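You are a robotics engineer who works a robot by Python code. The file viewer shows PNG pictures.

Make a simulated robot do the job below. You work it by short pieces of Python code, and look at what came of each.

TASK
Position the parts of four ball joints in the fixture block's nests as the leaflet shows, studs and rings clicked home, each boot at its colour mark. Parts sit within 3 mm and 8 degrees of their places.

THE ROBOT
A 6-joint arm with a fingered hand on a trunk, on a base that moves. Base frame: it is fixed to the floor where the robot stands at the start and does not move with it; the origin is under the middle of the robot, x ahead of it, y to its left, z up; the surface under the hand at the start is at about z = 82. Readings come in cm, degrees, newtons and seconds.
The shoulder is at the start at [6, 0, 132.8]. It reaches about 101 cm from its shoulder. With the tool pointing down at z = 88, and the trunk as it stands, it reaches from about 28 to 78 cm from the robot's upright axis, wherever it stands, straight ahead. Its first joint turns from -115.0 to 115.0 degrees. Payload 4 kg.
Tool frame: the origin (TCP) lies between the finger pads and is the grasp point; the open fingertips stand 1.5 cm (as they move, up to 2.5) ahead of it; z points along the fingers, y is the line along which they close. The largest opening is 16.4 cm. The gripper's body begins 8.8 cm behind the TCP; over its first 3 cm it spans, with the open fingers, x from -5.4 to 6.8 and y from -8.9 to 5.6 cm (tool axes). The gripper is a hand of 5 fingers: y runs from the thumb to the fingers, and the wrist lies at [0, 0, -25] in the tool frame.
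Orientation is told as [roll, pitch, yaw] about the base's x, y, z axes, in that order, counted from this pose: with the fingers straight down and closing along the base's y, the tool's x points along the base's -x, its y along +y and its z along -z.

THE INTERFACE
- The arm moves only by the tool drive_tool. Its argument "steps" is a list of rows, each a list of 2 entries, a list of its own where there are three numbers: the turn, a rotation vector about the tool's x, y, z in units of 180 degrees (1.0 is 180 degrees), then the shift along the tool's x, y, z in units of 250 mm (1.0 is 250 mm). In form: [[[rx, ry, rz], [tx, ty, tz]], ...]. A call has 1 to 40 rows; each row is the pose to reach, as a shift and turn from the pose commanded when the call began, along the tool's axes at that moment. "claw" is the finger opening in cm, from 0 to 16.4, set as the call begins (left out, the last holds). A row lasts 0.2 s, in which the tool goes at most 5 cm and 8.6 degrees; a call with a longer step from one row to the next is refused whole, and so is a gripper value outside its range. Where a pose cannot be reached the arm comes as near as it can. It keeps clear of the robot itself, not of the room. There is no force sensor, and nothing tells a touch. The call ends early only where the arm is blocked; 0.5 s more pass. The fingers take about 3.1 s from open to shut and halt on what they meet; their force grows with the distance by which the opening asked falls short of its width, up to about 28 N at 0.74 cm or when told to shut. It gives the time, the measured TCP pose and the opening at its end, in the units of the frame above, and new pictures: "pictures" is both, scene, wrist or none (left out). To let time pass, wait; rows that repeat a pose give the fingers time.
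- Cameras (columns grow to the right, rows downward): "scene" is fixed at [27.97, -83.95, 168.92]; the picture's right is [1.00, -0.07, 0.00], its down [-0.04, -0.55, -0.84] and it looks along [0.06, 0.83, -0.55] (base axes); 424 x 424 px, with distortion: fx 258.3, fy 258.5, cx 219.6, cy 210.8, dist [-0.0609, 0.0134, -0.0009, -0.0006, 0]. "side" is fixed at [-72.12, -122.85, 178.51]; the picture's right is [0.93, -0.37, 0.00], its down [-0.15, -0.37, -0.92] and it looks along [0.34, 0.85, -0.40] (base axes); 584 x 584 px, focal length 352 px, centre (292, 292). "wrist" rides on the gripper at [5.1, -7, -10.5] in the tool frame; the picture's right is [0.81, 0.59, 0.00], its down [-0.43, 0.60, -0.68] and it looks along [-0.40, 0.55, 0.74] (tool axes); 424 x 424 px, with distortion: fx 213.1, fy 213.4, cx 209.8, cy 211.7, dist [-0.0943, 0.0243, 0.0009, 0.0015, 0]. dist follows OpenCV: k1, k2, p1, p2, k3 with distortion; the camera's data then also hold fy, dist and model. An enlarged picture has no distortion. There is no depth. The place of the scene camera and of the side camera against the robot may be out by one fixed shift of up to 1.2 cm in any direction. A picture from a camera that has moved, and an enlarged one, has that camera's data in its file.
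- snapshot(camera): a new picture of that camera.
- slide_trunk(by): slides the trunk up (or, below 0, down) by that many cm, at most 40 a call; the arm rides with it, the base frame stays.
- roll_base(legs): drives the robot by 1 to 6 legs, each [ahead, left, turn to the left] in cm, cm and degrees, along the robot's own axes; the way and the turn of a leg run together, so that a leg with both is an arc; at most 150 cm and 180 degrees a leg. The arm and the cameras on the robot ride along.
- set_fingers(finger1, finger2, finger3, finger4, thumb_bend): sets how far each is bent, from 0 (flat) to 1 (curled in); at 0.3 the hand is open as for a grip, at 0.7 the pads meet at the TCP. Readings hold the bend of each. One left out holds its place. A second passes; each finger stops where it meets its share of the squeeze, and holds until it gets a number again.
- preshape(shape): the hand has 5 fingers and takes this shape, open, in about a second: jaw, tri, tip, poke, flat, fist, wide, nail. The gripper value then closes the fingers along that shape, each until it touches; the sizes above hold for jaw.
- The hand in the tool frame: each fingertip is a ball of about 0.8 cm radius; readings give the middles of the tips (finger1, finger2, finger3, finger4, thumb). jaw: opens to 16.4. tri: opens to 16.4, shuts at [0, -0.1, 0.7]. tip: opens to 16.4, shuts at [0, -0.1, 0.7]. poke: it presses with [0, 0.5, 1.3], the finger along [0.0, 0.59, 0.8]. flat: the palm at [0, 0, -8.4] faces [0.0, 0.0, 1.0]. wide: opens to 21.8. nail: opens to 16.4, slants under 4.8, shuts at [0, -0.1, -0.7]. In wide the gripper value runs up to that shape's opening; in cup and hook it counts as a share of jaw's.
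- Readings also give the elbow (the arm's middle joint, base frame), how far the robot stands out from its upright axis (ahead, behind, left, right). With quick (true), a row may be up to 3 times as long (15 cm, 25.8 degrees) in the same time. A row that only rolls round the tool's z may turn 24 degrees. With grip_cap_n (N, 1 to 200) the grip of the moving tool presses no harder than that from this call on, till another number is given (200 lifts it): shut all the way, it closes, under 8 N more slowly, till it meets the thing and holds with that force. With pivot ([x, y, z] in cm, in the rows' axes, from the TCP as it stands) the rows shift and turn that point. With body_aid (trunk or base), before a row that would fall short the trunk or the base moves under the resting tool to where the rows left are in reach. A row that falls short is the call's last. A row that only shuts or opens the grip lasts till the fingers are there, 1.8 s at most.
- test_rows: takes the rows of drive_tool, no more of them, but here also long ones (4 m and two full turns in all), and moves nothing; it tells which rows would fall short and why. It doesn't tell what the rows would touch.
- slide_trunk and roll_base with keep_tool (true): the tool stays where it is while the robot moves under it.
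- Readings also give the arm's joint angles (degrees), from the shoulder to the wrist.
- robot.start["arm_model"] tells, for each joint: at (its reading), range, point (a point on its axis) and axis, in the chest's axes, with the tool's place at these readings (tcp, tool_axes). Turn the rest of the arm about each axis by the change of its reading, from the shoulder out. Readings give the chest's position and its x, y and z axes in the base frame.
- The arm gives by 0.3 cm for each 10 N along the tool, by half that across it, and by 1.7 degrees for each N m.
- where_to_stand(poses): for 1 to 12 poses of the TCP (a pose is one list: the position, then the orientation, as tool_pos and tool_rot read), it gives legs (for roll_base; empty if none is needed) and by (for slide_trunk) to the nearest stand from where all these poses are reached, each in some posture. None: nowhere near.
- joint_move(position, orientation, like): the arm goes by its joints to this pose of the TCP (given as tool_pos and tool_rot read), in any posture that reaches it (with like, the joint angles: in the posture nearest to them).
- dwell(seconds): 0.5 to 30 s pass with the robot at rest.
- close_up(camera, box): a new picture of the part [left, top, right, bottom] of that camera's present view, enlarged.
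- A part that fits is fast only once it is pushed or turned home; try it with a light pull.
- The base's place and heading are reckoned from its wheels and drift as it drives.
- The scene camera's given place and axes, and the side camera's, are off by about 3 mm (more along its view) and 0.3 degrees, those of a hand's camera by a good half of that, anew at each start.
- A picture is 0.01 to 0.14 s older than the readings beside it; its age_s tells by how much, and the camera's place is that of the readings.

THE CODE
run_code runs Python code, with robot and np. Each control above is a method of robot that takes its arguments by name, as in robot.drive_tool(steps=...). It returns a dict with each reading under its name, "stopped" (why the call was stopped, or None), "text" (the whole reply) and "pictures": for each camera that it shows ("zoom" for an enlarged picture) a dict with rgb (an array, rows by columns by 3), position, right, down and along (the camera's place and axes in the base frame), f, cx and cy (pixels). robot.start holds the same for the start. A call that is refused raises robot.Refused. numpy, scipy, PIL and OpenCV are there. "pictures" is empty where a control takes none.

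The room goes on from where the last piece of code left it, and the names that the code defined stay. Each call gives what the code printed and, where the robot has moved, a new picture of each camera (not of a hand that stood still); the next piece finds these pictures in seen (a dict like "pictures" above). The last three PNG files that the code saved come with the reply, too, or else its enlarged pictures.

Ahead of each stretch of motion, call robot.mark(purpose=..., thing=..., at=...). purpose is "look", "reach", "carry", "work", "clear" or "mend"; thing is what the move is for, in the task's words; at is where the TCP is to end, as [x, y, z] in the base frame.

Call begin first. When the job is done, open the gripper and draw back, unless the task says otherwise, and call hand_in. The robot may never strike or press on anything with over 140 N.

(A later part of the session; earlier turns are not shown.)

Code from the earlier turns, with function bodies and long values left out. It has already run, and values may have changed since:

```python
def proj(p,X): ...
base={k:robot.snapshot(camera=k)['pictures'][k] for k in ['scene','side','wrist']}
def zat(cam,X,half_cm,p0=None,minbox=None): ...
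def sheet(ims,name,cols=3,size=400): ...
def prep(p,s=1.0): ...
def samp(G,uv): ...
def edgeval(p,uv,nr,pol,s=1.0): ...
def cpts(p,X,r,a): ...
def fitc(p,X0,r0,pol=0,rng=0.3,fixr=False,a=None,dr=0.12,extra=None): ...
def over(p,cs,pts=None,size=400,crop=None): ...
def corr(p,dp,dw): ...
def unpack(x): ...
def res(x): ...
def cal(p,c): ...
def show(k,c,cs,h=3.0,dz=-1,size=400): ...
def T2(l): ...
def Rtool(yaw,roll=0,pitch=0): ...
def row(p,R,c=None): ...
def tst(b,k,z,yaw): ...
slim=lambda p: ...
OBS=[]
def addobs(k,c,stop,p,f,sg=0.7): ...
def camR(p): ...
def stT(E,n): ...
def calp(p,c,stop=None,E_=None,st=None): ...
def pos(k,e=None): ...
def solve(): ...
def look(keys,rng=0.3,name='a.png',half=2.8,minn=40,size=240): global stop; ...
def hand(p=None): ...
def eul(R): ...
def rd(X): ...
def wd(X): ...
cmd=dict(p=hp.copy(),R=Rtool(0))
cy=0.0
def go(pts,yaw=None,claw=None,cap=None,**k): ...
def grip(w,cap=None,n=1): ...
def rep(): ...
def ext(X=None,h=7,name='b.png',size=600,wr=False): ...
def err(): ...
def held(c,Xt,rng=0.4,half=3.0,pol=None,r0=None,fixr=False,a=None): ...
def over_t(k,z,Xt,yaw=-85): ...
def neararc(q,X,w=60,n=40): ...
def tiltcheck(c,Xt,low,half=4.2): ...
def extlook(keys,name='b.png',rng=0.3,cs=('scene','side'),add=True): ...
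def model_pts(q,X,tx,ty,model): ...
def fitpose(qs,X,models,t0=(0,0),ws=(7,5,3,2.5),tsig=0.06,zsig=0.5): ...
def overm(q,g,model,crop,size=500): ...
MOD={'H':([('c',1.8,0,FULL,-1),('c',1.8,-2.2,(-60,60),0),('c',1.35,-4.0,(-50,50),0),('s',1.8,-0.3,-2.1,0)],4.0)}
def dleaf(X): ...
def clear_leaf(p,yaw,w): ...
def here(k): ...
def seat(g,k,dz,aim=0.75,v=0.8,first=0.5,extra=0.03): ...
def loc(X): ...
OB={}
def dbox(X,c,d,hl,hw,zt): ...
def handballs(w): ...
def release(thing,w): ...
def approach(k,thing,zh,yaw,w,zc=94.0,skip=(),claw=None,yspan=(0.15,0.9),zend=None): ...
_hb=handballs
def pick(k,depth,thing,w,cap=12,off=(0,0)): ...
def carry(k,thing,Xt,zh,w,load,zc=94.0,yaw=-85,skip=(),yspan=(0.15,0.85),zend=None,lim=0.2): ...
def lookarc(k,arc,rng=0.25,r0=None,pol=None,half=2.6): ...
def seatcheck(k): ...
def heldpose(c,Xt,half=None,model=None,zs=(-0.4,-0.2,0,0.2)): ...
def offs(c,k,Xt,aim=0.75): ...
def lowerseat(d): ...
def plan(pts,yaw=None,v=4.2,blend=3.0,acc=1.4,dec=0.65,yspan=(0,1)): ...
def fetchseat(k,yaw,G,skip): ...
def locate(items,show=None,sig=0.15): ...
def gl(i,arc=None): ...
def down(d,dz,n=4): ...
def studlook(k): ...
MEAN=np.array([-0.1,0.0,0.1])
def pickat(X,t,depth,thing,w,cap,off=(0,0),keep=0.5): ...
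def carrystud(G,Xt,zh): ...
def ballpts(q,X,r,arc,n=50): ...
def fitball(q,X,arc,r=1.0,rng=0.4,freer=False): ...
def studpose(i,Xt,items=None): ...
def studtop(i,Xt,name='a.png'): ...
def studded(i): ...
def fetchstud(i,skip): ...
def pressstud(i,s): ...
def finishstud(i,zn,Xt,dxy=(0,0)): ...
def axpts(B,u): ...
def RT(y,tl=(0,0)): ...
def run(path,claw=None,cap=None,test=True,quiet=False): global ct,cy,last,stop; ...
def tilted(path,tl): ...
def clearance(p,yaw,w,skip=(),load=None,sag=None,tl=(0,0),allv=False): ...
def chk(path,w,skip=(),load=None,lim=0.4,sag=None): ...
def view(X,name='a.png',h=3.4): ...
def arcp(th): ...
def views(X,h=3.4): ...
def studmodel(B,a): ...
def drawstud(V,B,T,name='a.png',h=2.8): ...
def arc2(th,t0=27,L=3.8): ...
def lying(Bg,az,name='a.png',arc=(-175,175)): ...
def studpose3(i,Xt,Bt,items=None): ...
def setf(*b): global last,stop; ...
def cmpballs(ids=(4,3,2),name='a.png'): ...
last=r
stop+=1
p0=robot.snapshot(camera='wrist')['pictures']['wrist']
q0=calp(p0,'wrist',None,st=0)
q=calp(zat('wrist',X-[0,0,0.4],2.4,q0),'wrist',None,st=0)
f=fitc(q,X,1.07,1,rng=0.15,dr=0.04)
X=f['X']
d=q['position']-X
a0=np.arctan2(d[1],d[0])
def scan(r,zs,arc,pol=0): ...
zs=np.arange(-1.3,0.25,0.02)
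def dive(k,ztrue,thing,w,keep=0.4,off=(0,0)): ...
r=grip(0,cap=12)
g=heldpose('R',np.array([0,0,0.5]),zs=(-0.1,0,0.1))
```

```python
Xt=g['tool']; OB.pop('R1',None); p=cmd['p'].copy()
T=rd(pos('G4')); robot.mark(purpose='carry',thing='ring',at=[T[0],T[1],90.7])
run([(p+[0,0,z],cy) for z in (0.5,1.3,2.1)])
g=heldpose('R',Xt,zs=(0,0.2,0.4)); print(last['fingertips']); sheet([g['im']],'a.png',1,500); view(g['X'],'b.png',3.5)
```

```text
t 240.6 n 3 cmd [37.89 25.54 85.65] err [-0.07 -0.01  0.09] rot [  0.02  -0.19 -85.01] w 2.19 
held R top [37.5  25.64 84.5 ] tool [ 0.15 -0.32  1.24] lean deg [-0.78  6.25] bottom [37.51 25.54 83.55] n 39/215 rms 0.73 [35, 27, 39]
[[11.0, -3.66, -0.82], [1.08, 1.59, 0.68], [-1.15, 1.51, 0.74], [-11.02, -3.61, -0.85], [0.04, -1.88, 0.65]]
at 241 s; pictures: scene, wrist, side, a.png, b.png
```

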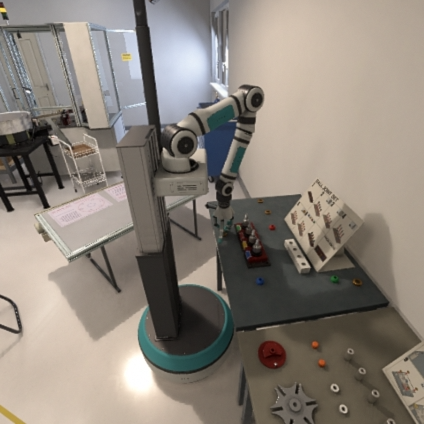

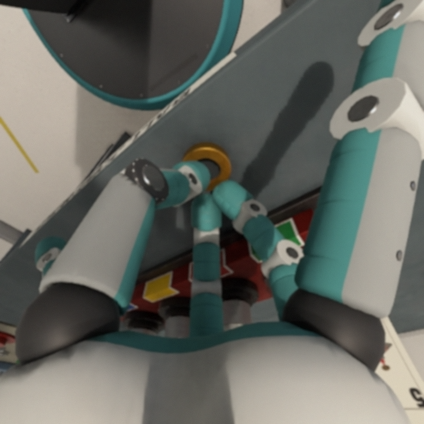

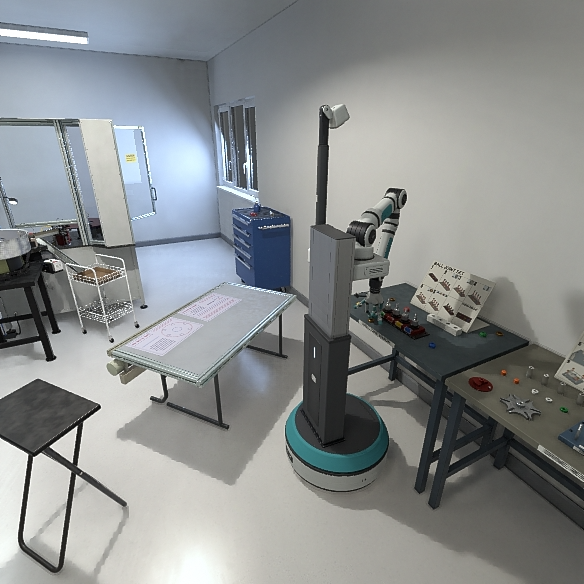

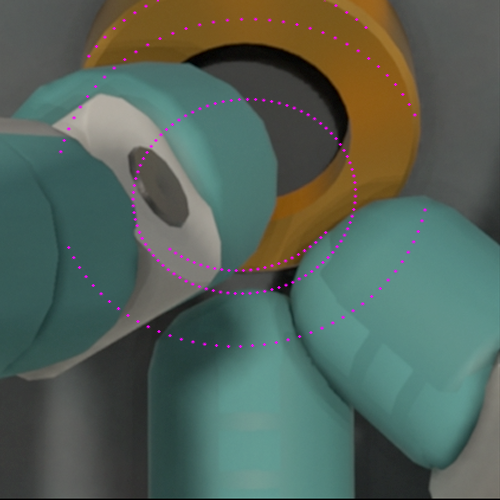

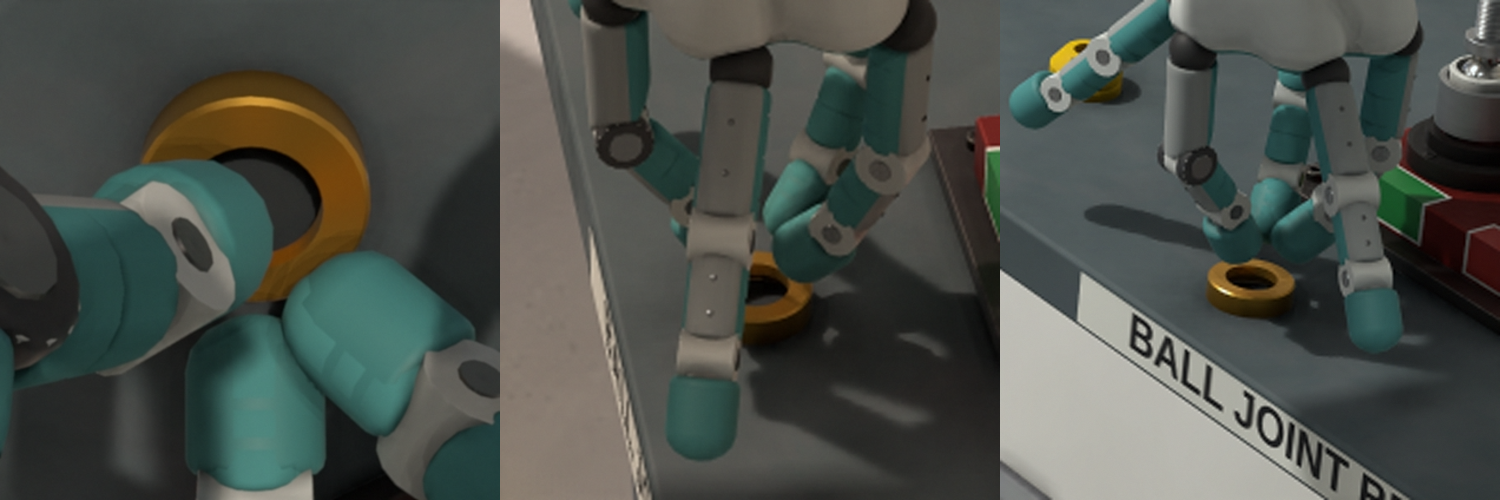

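```python
p=cmd['p'].copy(); tgt=p+[0,0,2.6]
print(clearance(tgt,cy,16.4,(),None,None,(0,0),True))
robot.mark(purpose='mend',thing='ring',at=tgt.tolist())
go([tgt],claw=6.0)
r=robot.preshape(shape='nail'); last=r; stop+=1; print(r['text'])
r=grip(4.6,cap=200); print(r['fingertips'],r['bend'])
hp,hR=hand(); view(hp-[0,0,1.5],'b.png',5.5)
```

```text
[(1.25, 'G3'), (1.52, 'block'), (1.65, 'N3')]
t 242.4 n 4 cmd [37.89 25.54 88.25] err [0.06 0.05 0.11] rot [  0.03  -0.12 -85.12] w 5.78 
t: 243.3
tool_pos: [37.79, 25.58, 88.34]
tool_rot: [0.0, 0.1, -85.1]
width: 15.58
shape: nail
bend: [0.0, 0.31, 0.31, 0.0, 0.32]
fingertips: [[11.11, -3.6, -0.86], [5.11, 7.17, 0.74], [-5.18, 7.05, 0.67], [-11.19, -3.66, -0.98], [-0.01, -8.88, 0.69]]
joint angles: [-28.1, 57.3, 0.0, 143.7, -0.2, -20.9, 23.4]
elbow: [47.16, 30.56, 152.65]
trunk travel left (down, up): [-89.6, 9.4]
robot x, y, heading: [12.86, 15.33, -0.4]
stands out: [42.4, 32.1, 30.8, 30.8]
chest position: [13.33, 15.76, 136.77]
chest axes: [[1.0, 0.0001, -0.001], [-0.0001, 1.0, -0.0016], [0.001, 0.0016, 1.0]]
t 246.3 n 1 cmd [37.89 25.54 88.25] err [0.02 0.04 0.16] rot [  0.05  -0.1  -85.1 ] w 4.79 
[[11.22, -3.73, -0.92], [1.81, 2.49, -0.75], [-1.86, 2.51, -0.78], [-11.32, -3.6, -1.1], [0.01, -3.15, -0.73]] [0.0, 0.63, 0.63, 0.0, 0.52]
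at 246 s; pictures: scene, wrist, side, b.png
```

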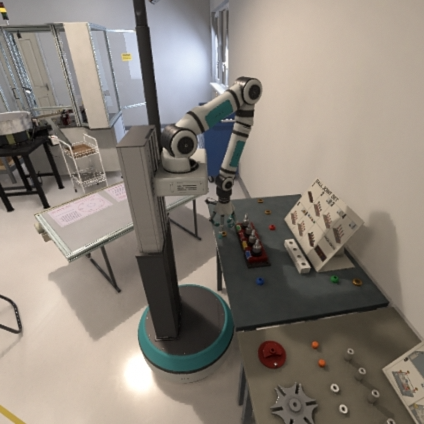

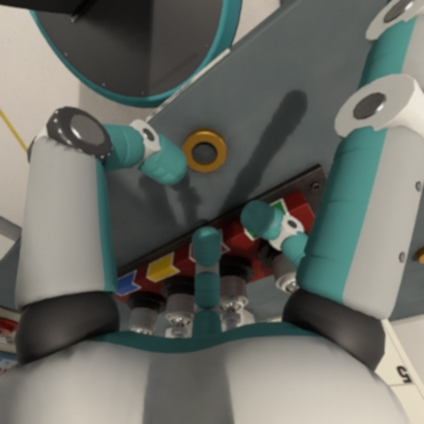

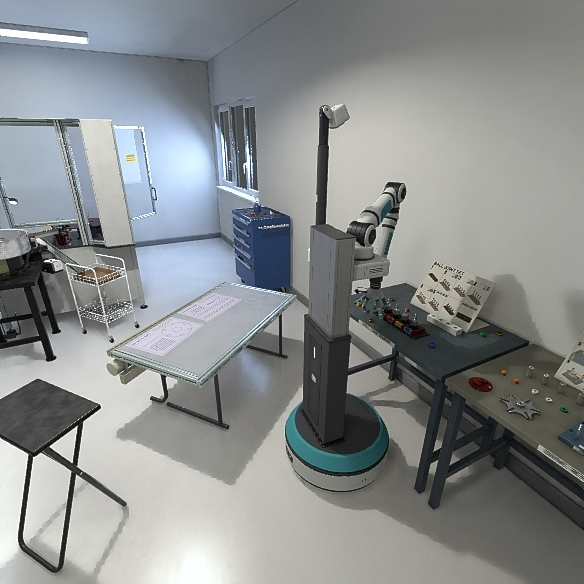

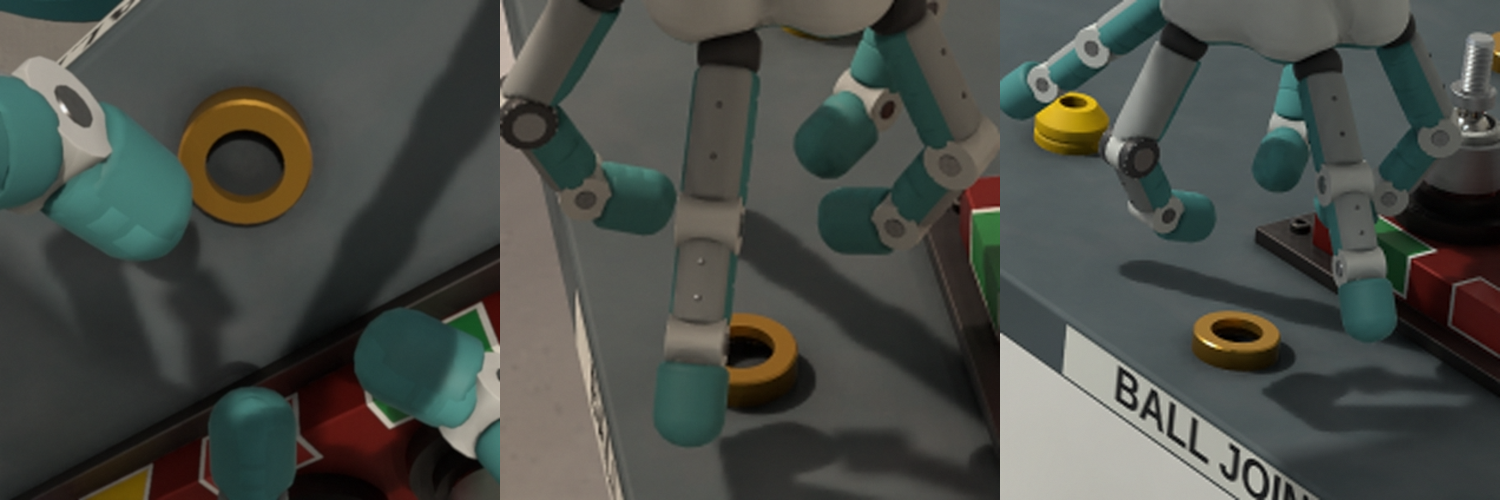

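```python
hp,hR=hand(); ims=[]
p0=robot.snapshot(camera='wrist')['pictures']['wrist']; q0=calp(p0,'wrist',None,st=0)
for j in (4,2,1):
    X=hp+hR@np.array(last['fingertips'][j])
    ims.append(over(calp(zat('wrist',X,2.2,q0),'wrist',None,st=0),[],size=450,crop=(X,2.2),pts=[proj(calp(zat('wrist',X,2.2,q0),'wrist',None,st=0),X)]))
for c,j in (('scene',4),('scene',2),('side',4)):
    X=wd(hp+hR@np.array(last['fingertips'][j])); q=calp(zat(c,X,2.4,calp(base[c],c)),c)
    ims.append(over(q,[],size=450,crop=(X,2.4),pts=[proj(q,X)]))
sheet(ims,'b.png',3,450)
OBS[:]=[o for o in OBS if o['k']!='R1']; look(['R1'],rng=0.4); extlook(['R1'],name='c.png'); solve(); print(pos('R1'))
```

```text
R1 d [-0.17 -0.04] r 1.069 n 84 
R1 scene d [-0.13 -0.02] r 1.046 n 56 
R1 side d [-0.14 -0.01] r 1.049 n 90 
[37.28 25.1  83.21]
at 246 s; pictures: b.png, a.png, c.png
```

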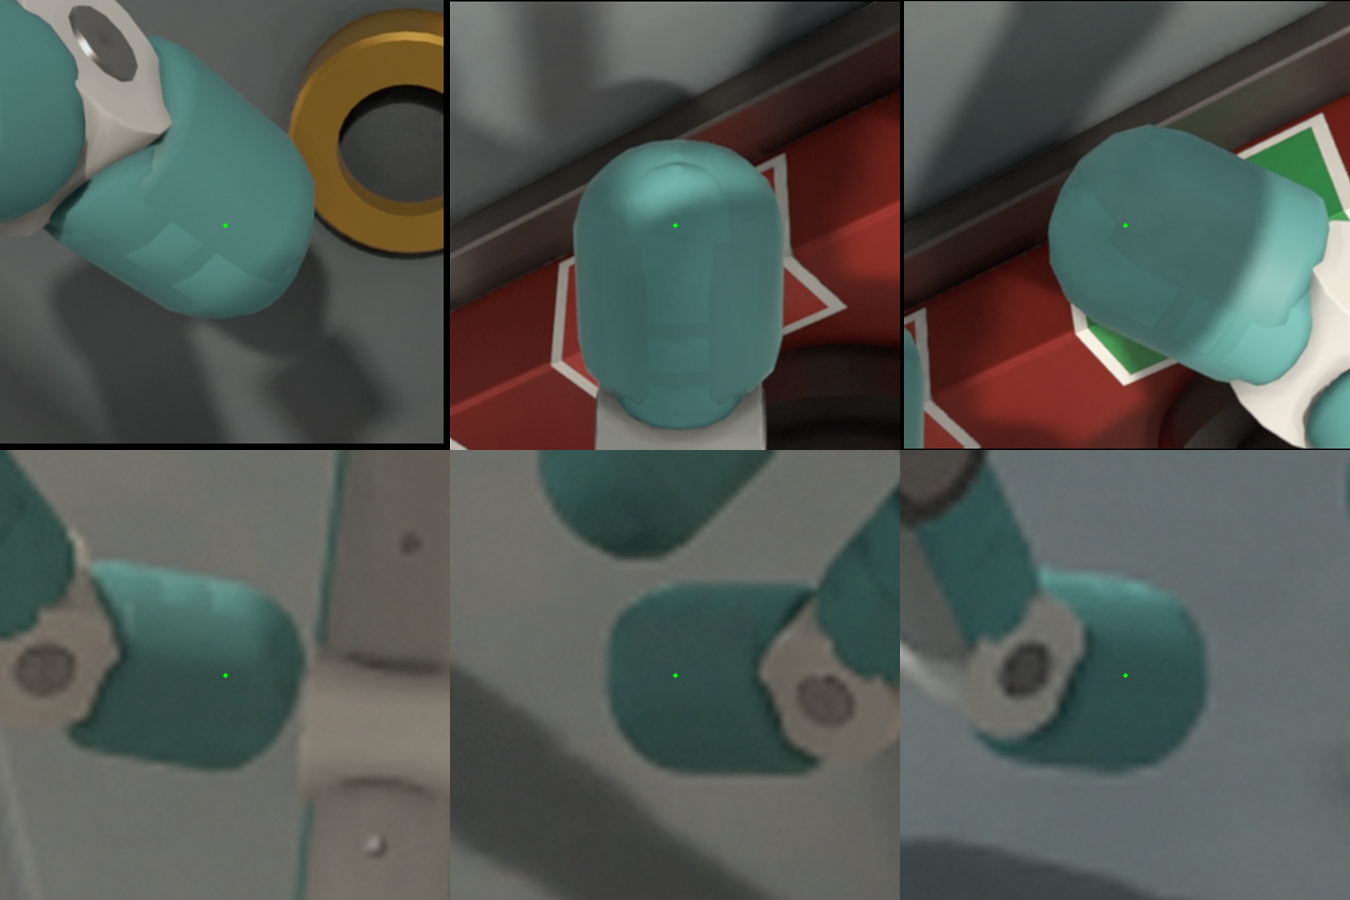

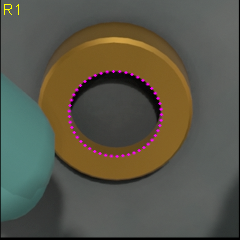

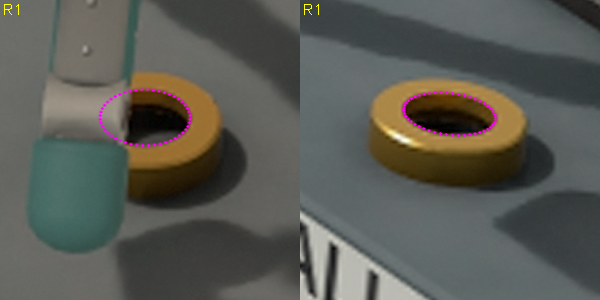

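```python
dive('R1',82.33,'ring',None)
hp,hR=hand(); g=heldpose('R',hR.T@(rd(pos('R1'))-hp),zs=(0,)); print(last['fingertips'])
view(rd(pos('R1')),'b.png',4.5); sheet([g['im']],'a.png',1,500)
```

```text
t 248.0 n 7 cmd [37.67 25.51 82.21] err [ 0.16 -0.17  0.15] rot [  0.02  -0.06 -85.03] w 4.79 
held R top [37.68 25.46 83.21] tool [ 0.13 -0.14 -0.85] lean deg [-0.01  0.15] bottom [37.68 25.45 82.26] n 194/215 rms 0.27 [194]
[[11.08, -3.59, -0.94], [1.81, 2.49, -0.75], [-1.91, 2.56, -0.85], [-11.32, -3.6, -1.1], [0.02, -3.14, -0.82]]
at 248 s; pictures: scene, wrist, side, b.png, a.png
```

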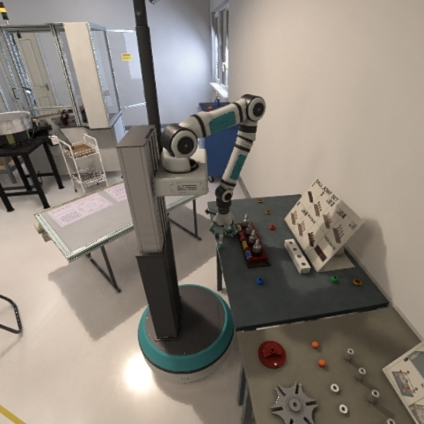

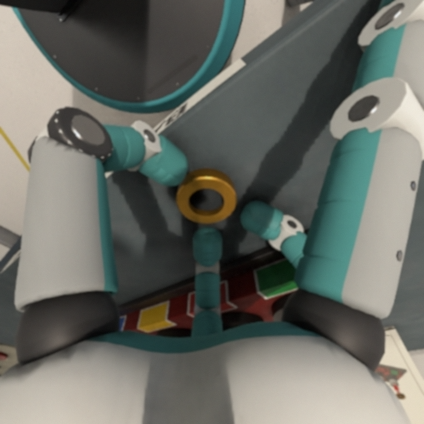

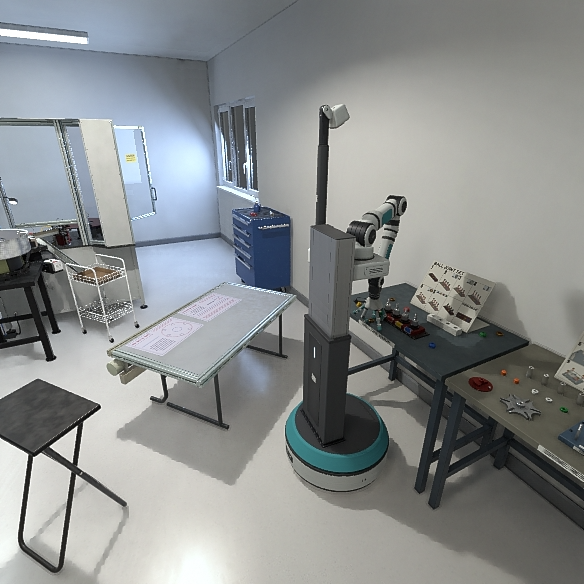

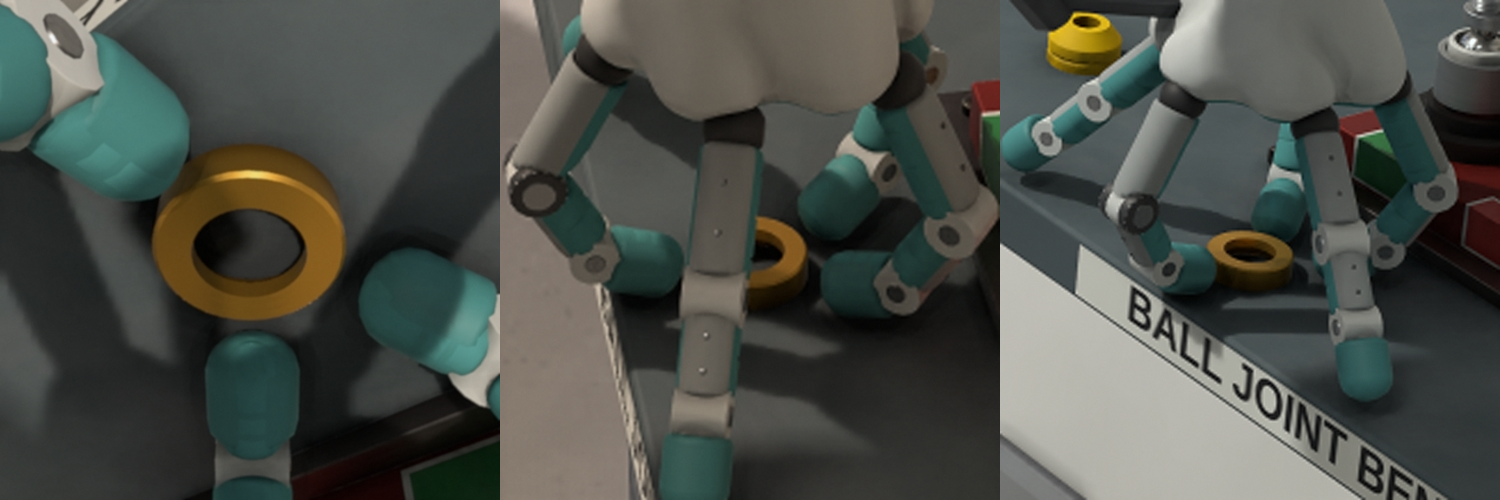

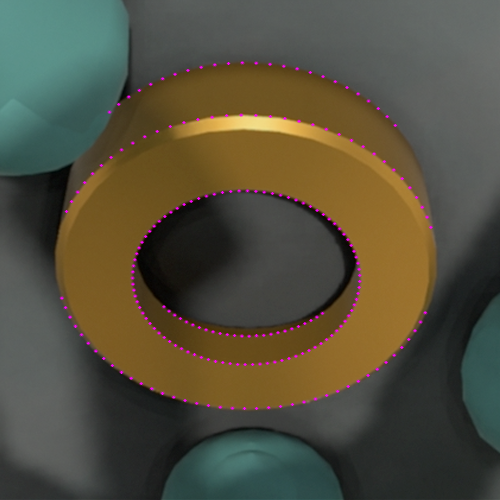

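```python
p=cmd['p']+[-0.06,0.06,-0.15]
r=run([(p,cy),(p,cy)],0,5,test=False); print(r['fingertips'])
g=heldpose('R',g['tool'],zs=(-0.1,0,0.1)); view(rd(pos('R1')),'b.png',4.0); sheet([g['im']],'a.png',1,500)
```

```text
t 248.9 n 2 cmd [37.61 25.57 82.06] err [0.   0.1  0.09] rot [  0.1   -0.11 -85.07] w 3.13 
[[11.08, -3.59, -0.94], [1.37, 1.89, -0.7], [-1.25, 1.86, -0.76], [-11.32, -3.6, -1.1], [-0.02, -2.53, -0.65]]
held R top [37.53 25.62 83.16] tool [-0.04 -0.09 -1.02] lean deg [-0.13  0.02] bottom [37.53 25.62 82.21] n 172/215 rms 0.26 [169, 172, 169]
at 249 s; pictures: scene, wrist, side, b.png, a.png
```

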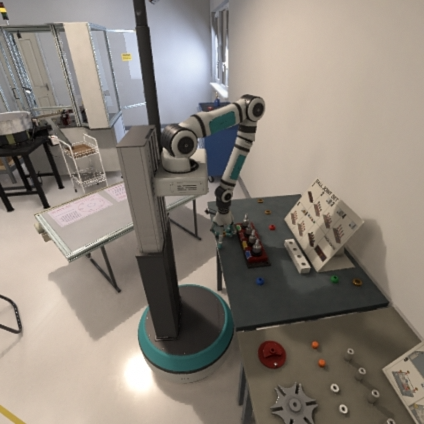

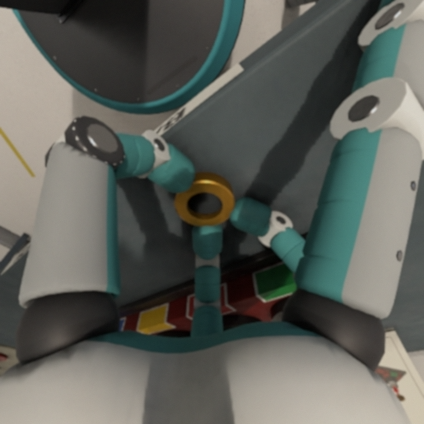

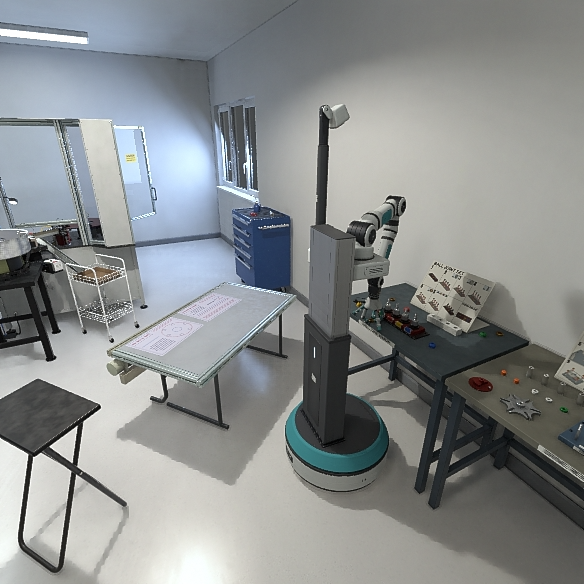

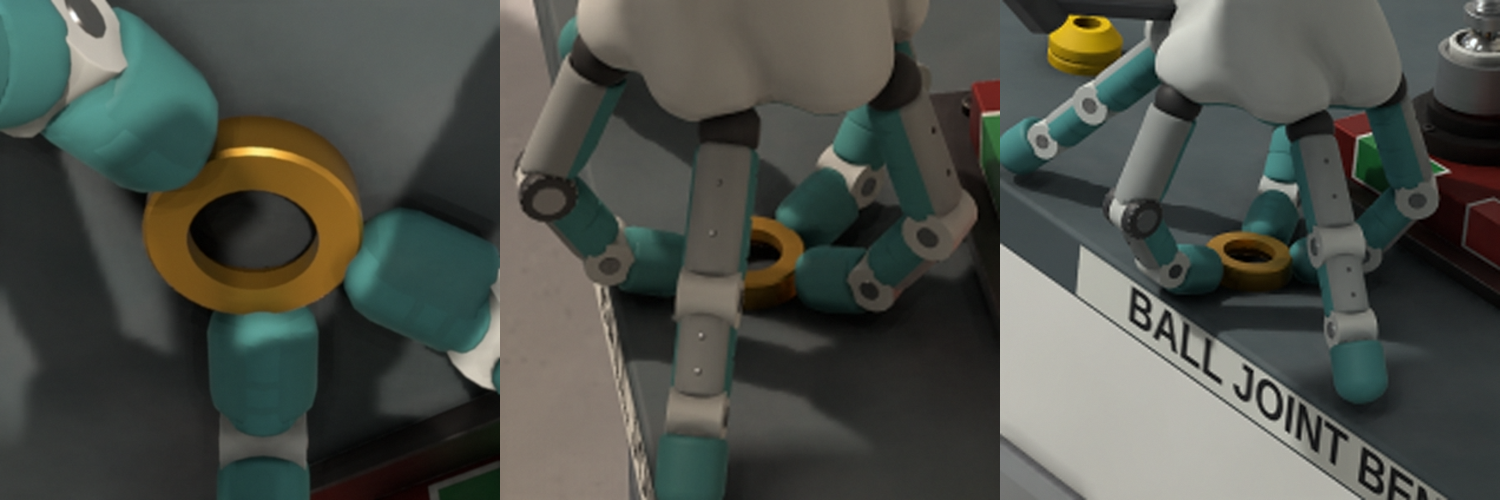

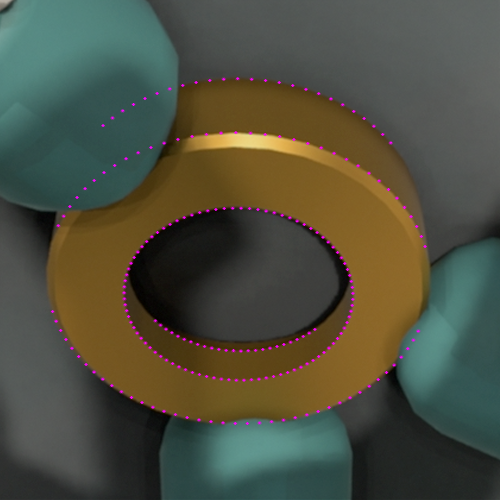

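```python
Xt=g['tool']; p=cmd['p'].copy()
T=rd(pos('G4')); robot.mark(purpose='carry',thing='ring',at=[T[0],T[1],89.3])
run([(p+[0,0,z],cy) for z in (0.5,1.3,2.1)])
g=heldpose('R',Xt,zs=(0,0.2,0.4)); print(last['fingertips']); sheet([g['im']],'a.png',1,500); view(g['X'],'b.png',4)
```

```text
t 250.0 n 3 cmd [37.61 25.57 84.16] err [-0.19  0.    0.26] rot [ -0.    -0.09 -84.97] w 3.15 
held R top [37.3  25.51 85.45] tool [-0.05 -0.14 -1.03] lean deg [-1.97 -0.32] bottom [37.33 25.51 84.5 ] n 159/215 rms 0.27 [158, 159, 159]
[[10.13, -3.23, -0.05], [1.33, 1.79, -0.86], [-1.29, 1.86, -0.76], [-9.66, -3.07, 0.06], [-0.05, -2.47, -0.74]]
at 250 s; pictures: scene, wrist, side, a.png, b.png
```

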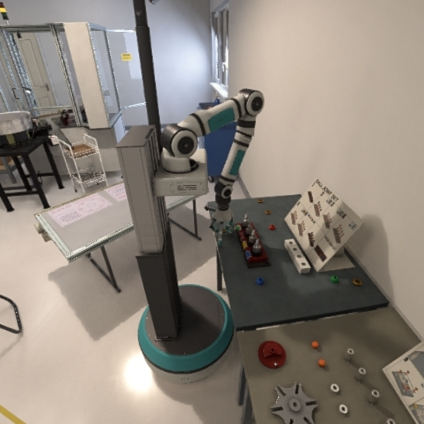

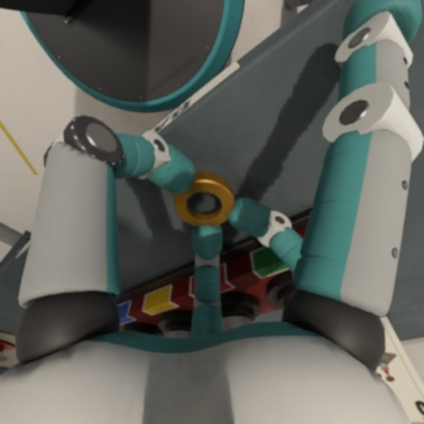

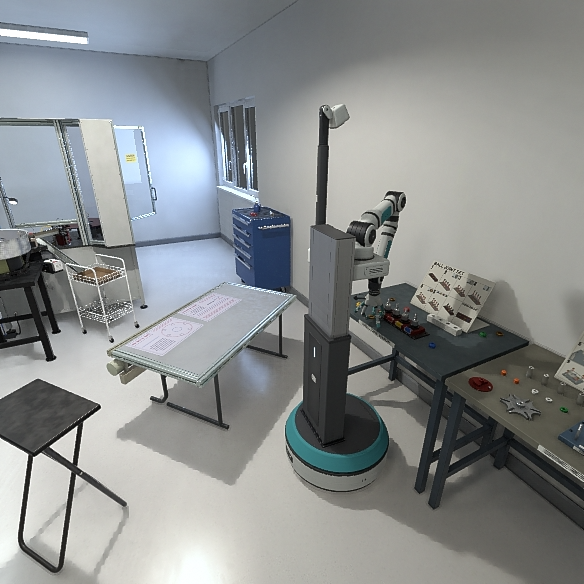

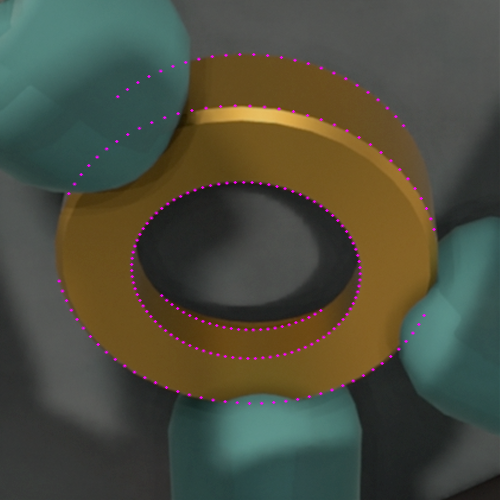

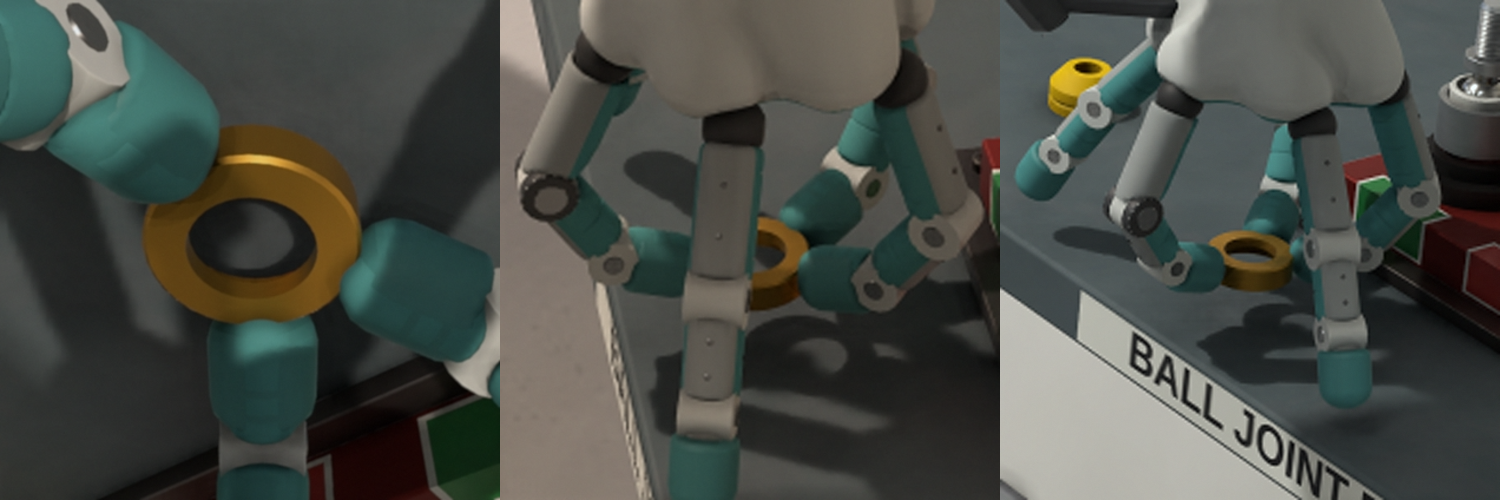

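```python
_hb_tri=_hb; SHAPE='nail'
def _hb(w):
    if SHAPE!='nail': return _hb_tri(w)
    B=_hb_tri(w).copy(); rt=w/2+0.8; C=[]
    for a in np.radians((54,126,-90)):
        pts=[(4.3,-10,1.6),(4.6,-8.6,1.1),(6.9+(rt-2.4)*.6,-3.7,1.1),(rt+2.1,-0.8,1.0),(rt,-0.75,0.95)]
        for (r0,z0,s0),(r1,z1,s1) in zip(pts[:-1],pts[1:]):
            for t in np.linspace(0,1,5): r=r0+(r1-r0)*t; C.append([r*np.cos(a),r*np.sin(a),z0+(z1-z0)*t,s0+(s1-s0)*t])
    B[:60]=C; return B
for i in (4,3,2,1):
    T=rd(pos('G%d'%i))
    print(i,[(y,min(clearance([T[0],T[1],z],y,3.2,['G%d'%i,'N%d'%i],None,True) for z in (88.6,89.2,90.5,92,93.5))) for y in (-105,-95,-85,-75,-65)])
```

```text
4 [(-105, (1.33, 'G3')), (-95, (1.42, 'G3')), (-85, (0.25, 'G3')), (-75, (-0.7, 'G3')), (-65, (-1.1, 'G3'))]
3 [(-105, (-1.05, 'G4')), (-95, (-0.73, 'G4')), (-85, (0.19, 'G4')), (-75, (-0.65, 'G2')), (-65, (-1.02, 'G2'))]
2 [(-105, (-1.03, 'G3')), (-95, (-0.65, 'G3')), (-85, (0.27, 'G3')), (-75, (-0.67, 'G1')), (-65, (-1.09, 'G1'))]
1 [(-105, (-1.06, 'G2')), (-95, (-0.72, 'G2')), (-85, (0.2, 'G2')), (-75, (1.36, 'G2')), (-65, (1.35, 'G2'))]
at 250 s; pictures: none, as the robot has not moved
```

```python
Xt=g['tool']; t=over_t('G4',94.35,Xt,-97)+[0.1,0.03,0]; p=cmd['p'].copy()
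path=plan([[p[0]+0.6,p[1],90.0],[43.0,26.6,96.6],[t[0],t[1],96.8],t],-97,v=3.2,acc=0.8,dec=0.5,blend=3,yspan=(0.2,0.8))
chk(path,3.2,['G4'],(1.8,-0.6),0.3); chk(path[:-2],3.2,[],(1.8,-0.6),0.1)
robot.mark(purpose='carry',thing='ring',at=[t[0],t[1],89.2]); run(path); print(last['fingertips'])
g=heldpose('R',Xt,zs=(0,0.2)); sheet([g['im']],'a.png',1,500); view(g['X']-[0,0,1.5],'b.png',4)
```

```text
least clearance (2.65, 'block') at 0 of 12
least clearance (1.71, 'G4') at 9 of 10
t 252.8 n 12 cmd [50.24 27.81 94.35] err [-0.23  0.09 -0.01] rot [ -0.02  -0.25 -96.64] w 3.15 
[[9.77, -3.13, 0.11], [1.33, 1.79, -0.86], [-1.29, 1.86, -0.76], [-9.38, -3.02, 0.3], [-0.05, -2.47, -0.74]]
held R top [49.87 27.88 95.37] tool [-0.04 -0.14 -1.03] lean deg [-2.22  0.43] bottom [49.9  27.87 94.42] n 155/215 rms 0.29 [155, 153]
at 253 s; pictures: scene, wrist, side, a.png, b.png
```

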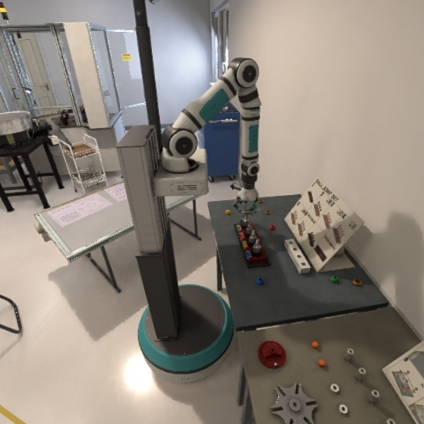

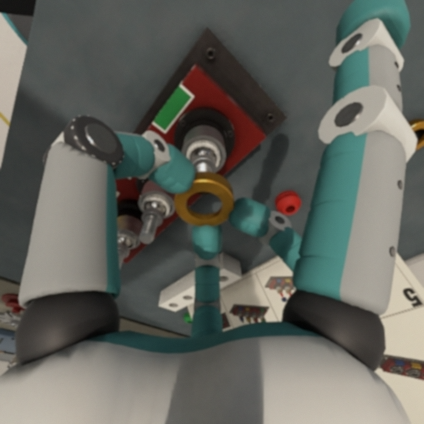

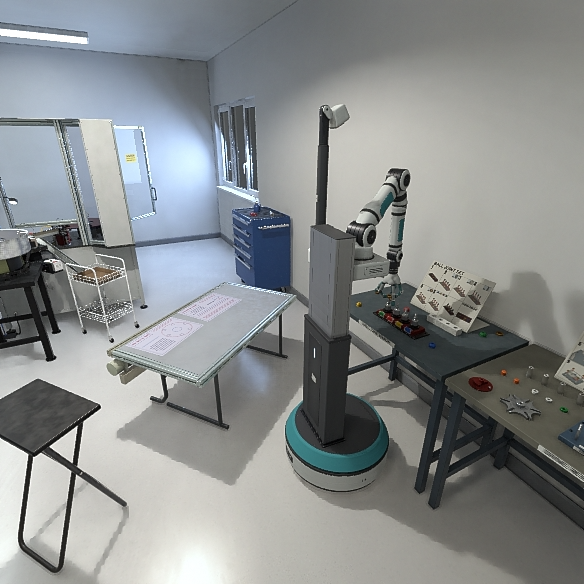

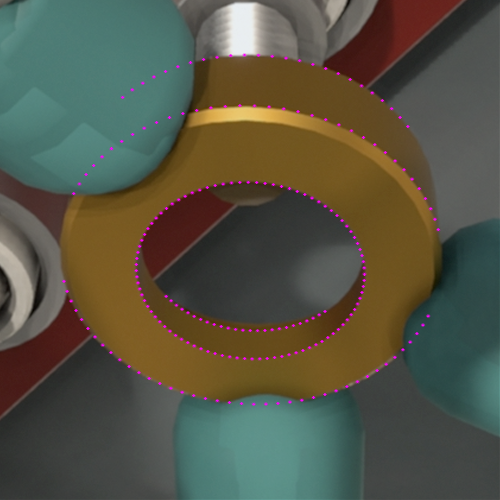

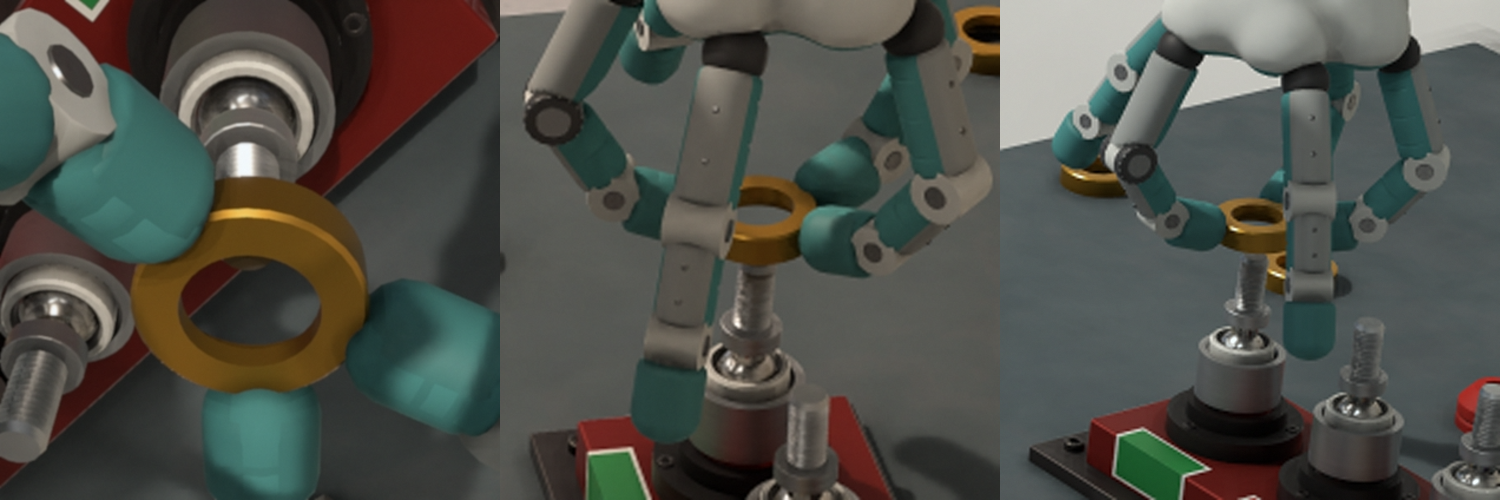

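```python
SOFF={1:np.array([.02,-.03]),2:np.array([.04,-.09]),3:np.array([-.14,-.06]),4:np.array([.09,.05])}
def ringneed(i,Xt,items=None,c='R',f=0.45):
    t=locate(items or [gl(i,(-80,110))]+[gl(j,(-120,120)) for j in (i-1,i+1) if 0<j<5],show='c.png')
    g=heldpose(c,Xt,zs=(0,0.15)); T=rd(pos('G%d'%i))+t; M=(g['X']*0.6+g['bot']*0.4)
    d=T[:2]+f*SOFF[i]-M[:2]; e=err()-t
    print('need',d,'bottom over housing %.2f'%(g['bot'][2]-T[2]),'true err',e); return d,g,T,e
d,g,T,e=ringneed(4,Xt)
d=d+0.4*(e-MEAN)[:2]; dz=(T[2]+1.85)-g['bot'][2]+0.5*(e-MEAN)[2]; print(d,dz)
assert abs(d).max()<0.45
p=cmd['p'].copy(); go([p+[d[0],d[1],-0.5],p+[d[0],d[1],dz]],v=1.0,blend=0.3,dec=0.3)
d,g,T,e=ringneed(4,Xt,[gl(4,(-50,70)),gl(3,(-120,120))]); sheet([g['im']],'a.png',1,500); view(g['X']-[0,0,1],'b.png',3.5)
```

```text
locate [-0.17 -0.06 -0.1 ] [(42, 0.52), (60, 0.45)]
held R top [49.87 27.88 95.37] tool [-0.04 -0.14 -1.03] lean deg [-2.27  0.42] bottom [49.9  27.87 94.42] n 155/215 rms 0.26 [154, 155]
need [-0.01 -0.18] bottom over housing 5.28 true err [-0.06  0.16  0.09]
[ 0.   -0.11] -3.4331159329429646
t 254.3 n 6 cmd [50.25 27.69 90.92] err [ 0.05 -0.08 -0.11] rot [ -0.04  -0.26 -96.64] w 3.12 
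locate [ 0.06 -0.07 -0.08] [(22, 0.71), (66, 0.36)]
held R top [50.2  27.59 91.83] tool [-0.03 -0.09 -1.03] lean deg [ 1.7  -1.37] bottom [50.17 27.62 90.89] n 131/215 rms 0.50 [130, 131]
need [-0.1   0.09] bottom over housing 1.73 true err [-0.01 -0.01 -0.02]
at 254 s; pictures: scene, wrist, side, c.png, a.png, b.png
```

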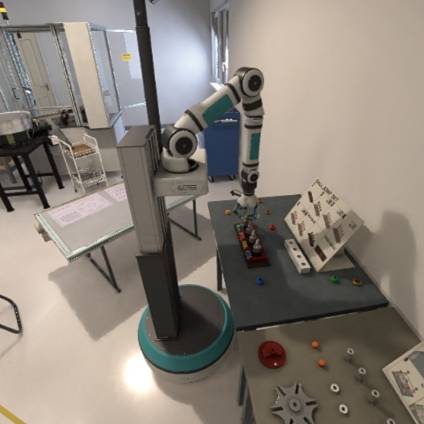

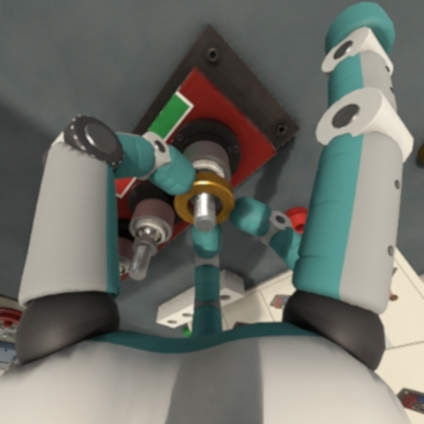

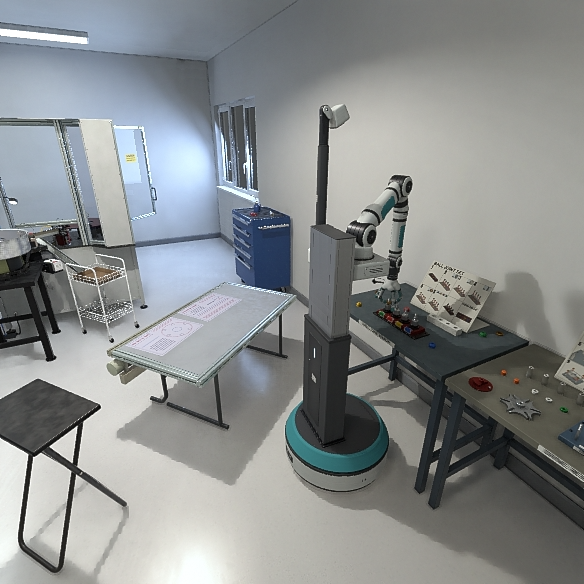

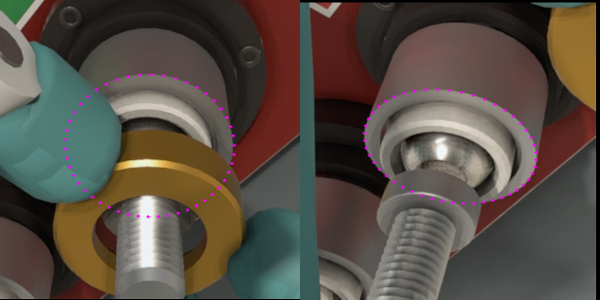

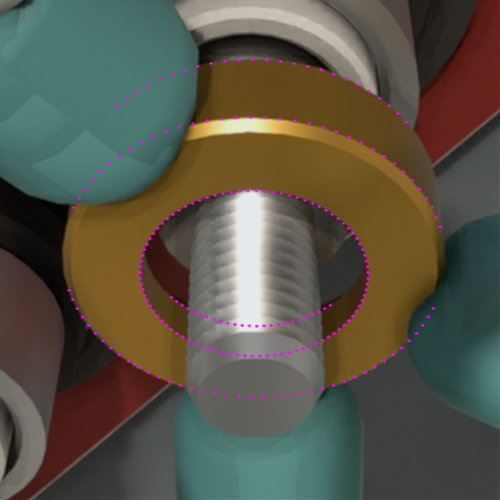

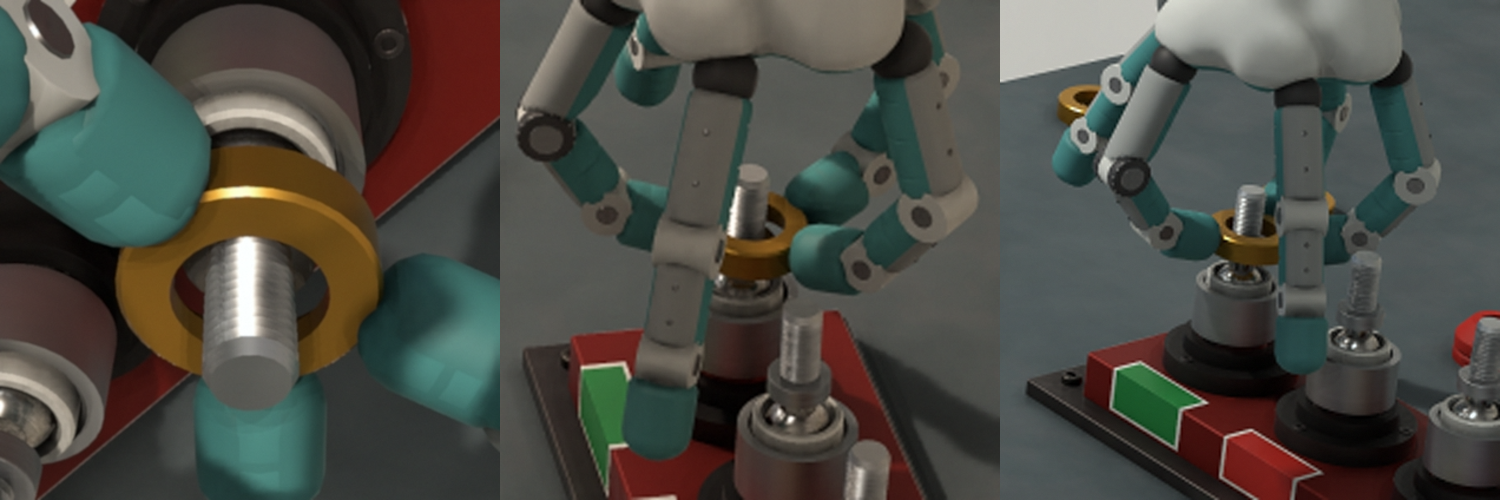

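```python
print(last['fingertips'])
d=np.array([-0.07,0.08]); p=cmd['p'].copy()
run([(p+[d[0]*a,d[1]*a,z],cy) for a,z in ((0.8,-0.12),(1,-0.4),(1,-0.8),(1,-1.2),(1,-1.55),(1,-1.85))]); print(last['fingertips'])
def sidecmp(i,name='a.png',h=2.6,z=0.5):
    ims=[]; X=pos('G%d'%i)+[0,0,z]; G=pos('G%d'%i)
    p0=robot.snapshot(camera='wrist')['pictures']['wrist']; q0=calp(p0,'wrist',None,st=0)
    q=calp(zat('wrist',rd(X),h,q0),'wrist',None,st=0); ims.append(over(q,[],size=550,crop=(rd(X),h)))
    for c in ('scene','side'):
        q=calp(zat(c,X,h,calp(base[c],c)),c); ims.append(over(q,[(G,1.8),(G+[0,0,0.95],1.07)],size=550,crop=(X,h)))
    sheet(ims,name,3,550)
d,g,T,e=ringneed(4,Xt,[(pos('N4'),2.1,(-50,70),-1),gl(3,(-120,120))]); sidecmp(4,'b.png'); sheet([g['im']],'a.png',1,500)
```

```text
[[9.41, -3.14, 0.24], [1.38, 1.81, -0.66], [-1.36, 1.98, -0.74], [-9.38, -3.02, 0.3], [0.01, -2.38, -0.81]]
t 255.8 n 6 cmd [50.18 27.77 89.07] err [-0.16  0.02  0.13] rot [  0.03  -0.2  -96.69] w 3.12 
[[9.41, -3.14, 0.24], [1.33, 1.75, -0.86], [-1.36, 1.98, -0.74], [-9.38, -3.02, 0.3], [0.02, -2.5, -0.81]]
locate [-0.17  0.02 -0.  ] [(66, 0.24)]
held R top [49.84 27.78 90.32] tool [-0.04 -0.17 -1.12] lean deg [0.25 0.02] bottom [49.84 27.78 89.37] n 107/215 rms 0.49 [107, 106]
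need [0.03 0.  ] bottom over housing 0.13 true err [0.01 0.   0.14]
at 256 s; pictures: scene, wrist, side, c.png, b.png, a.png
```

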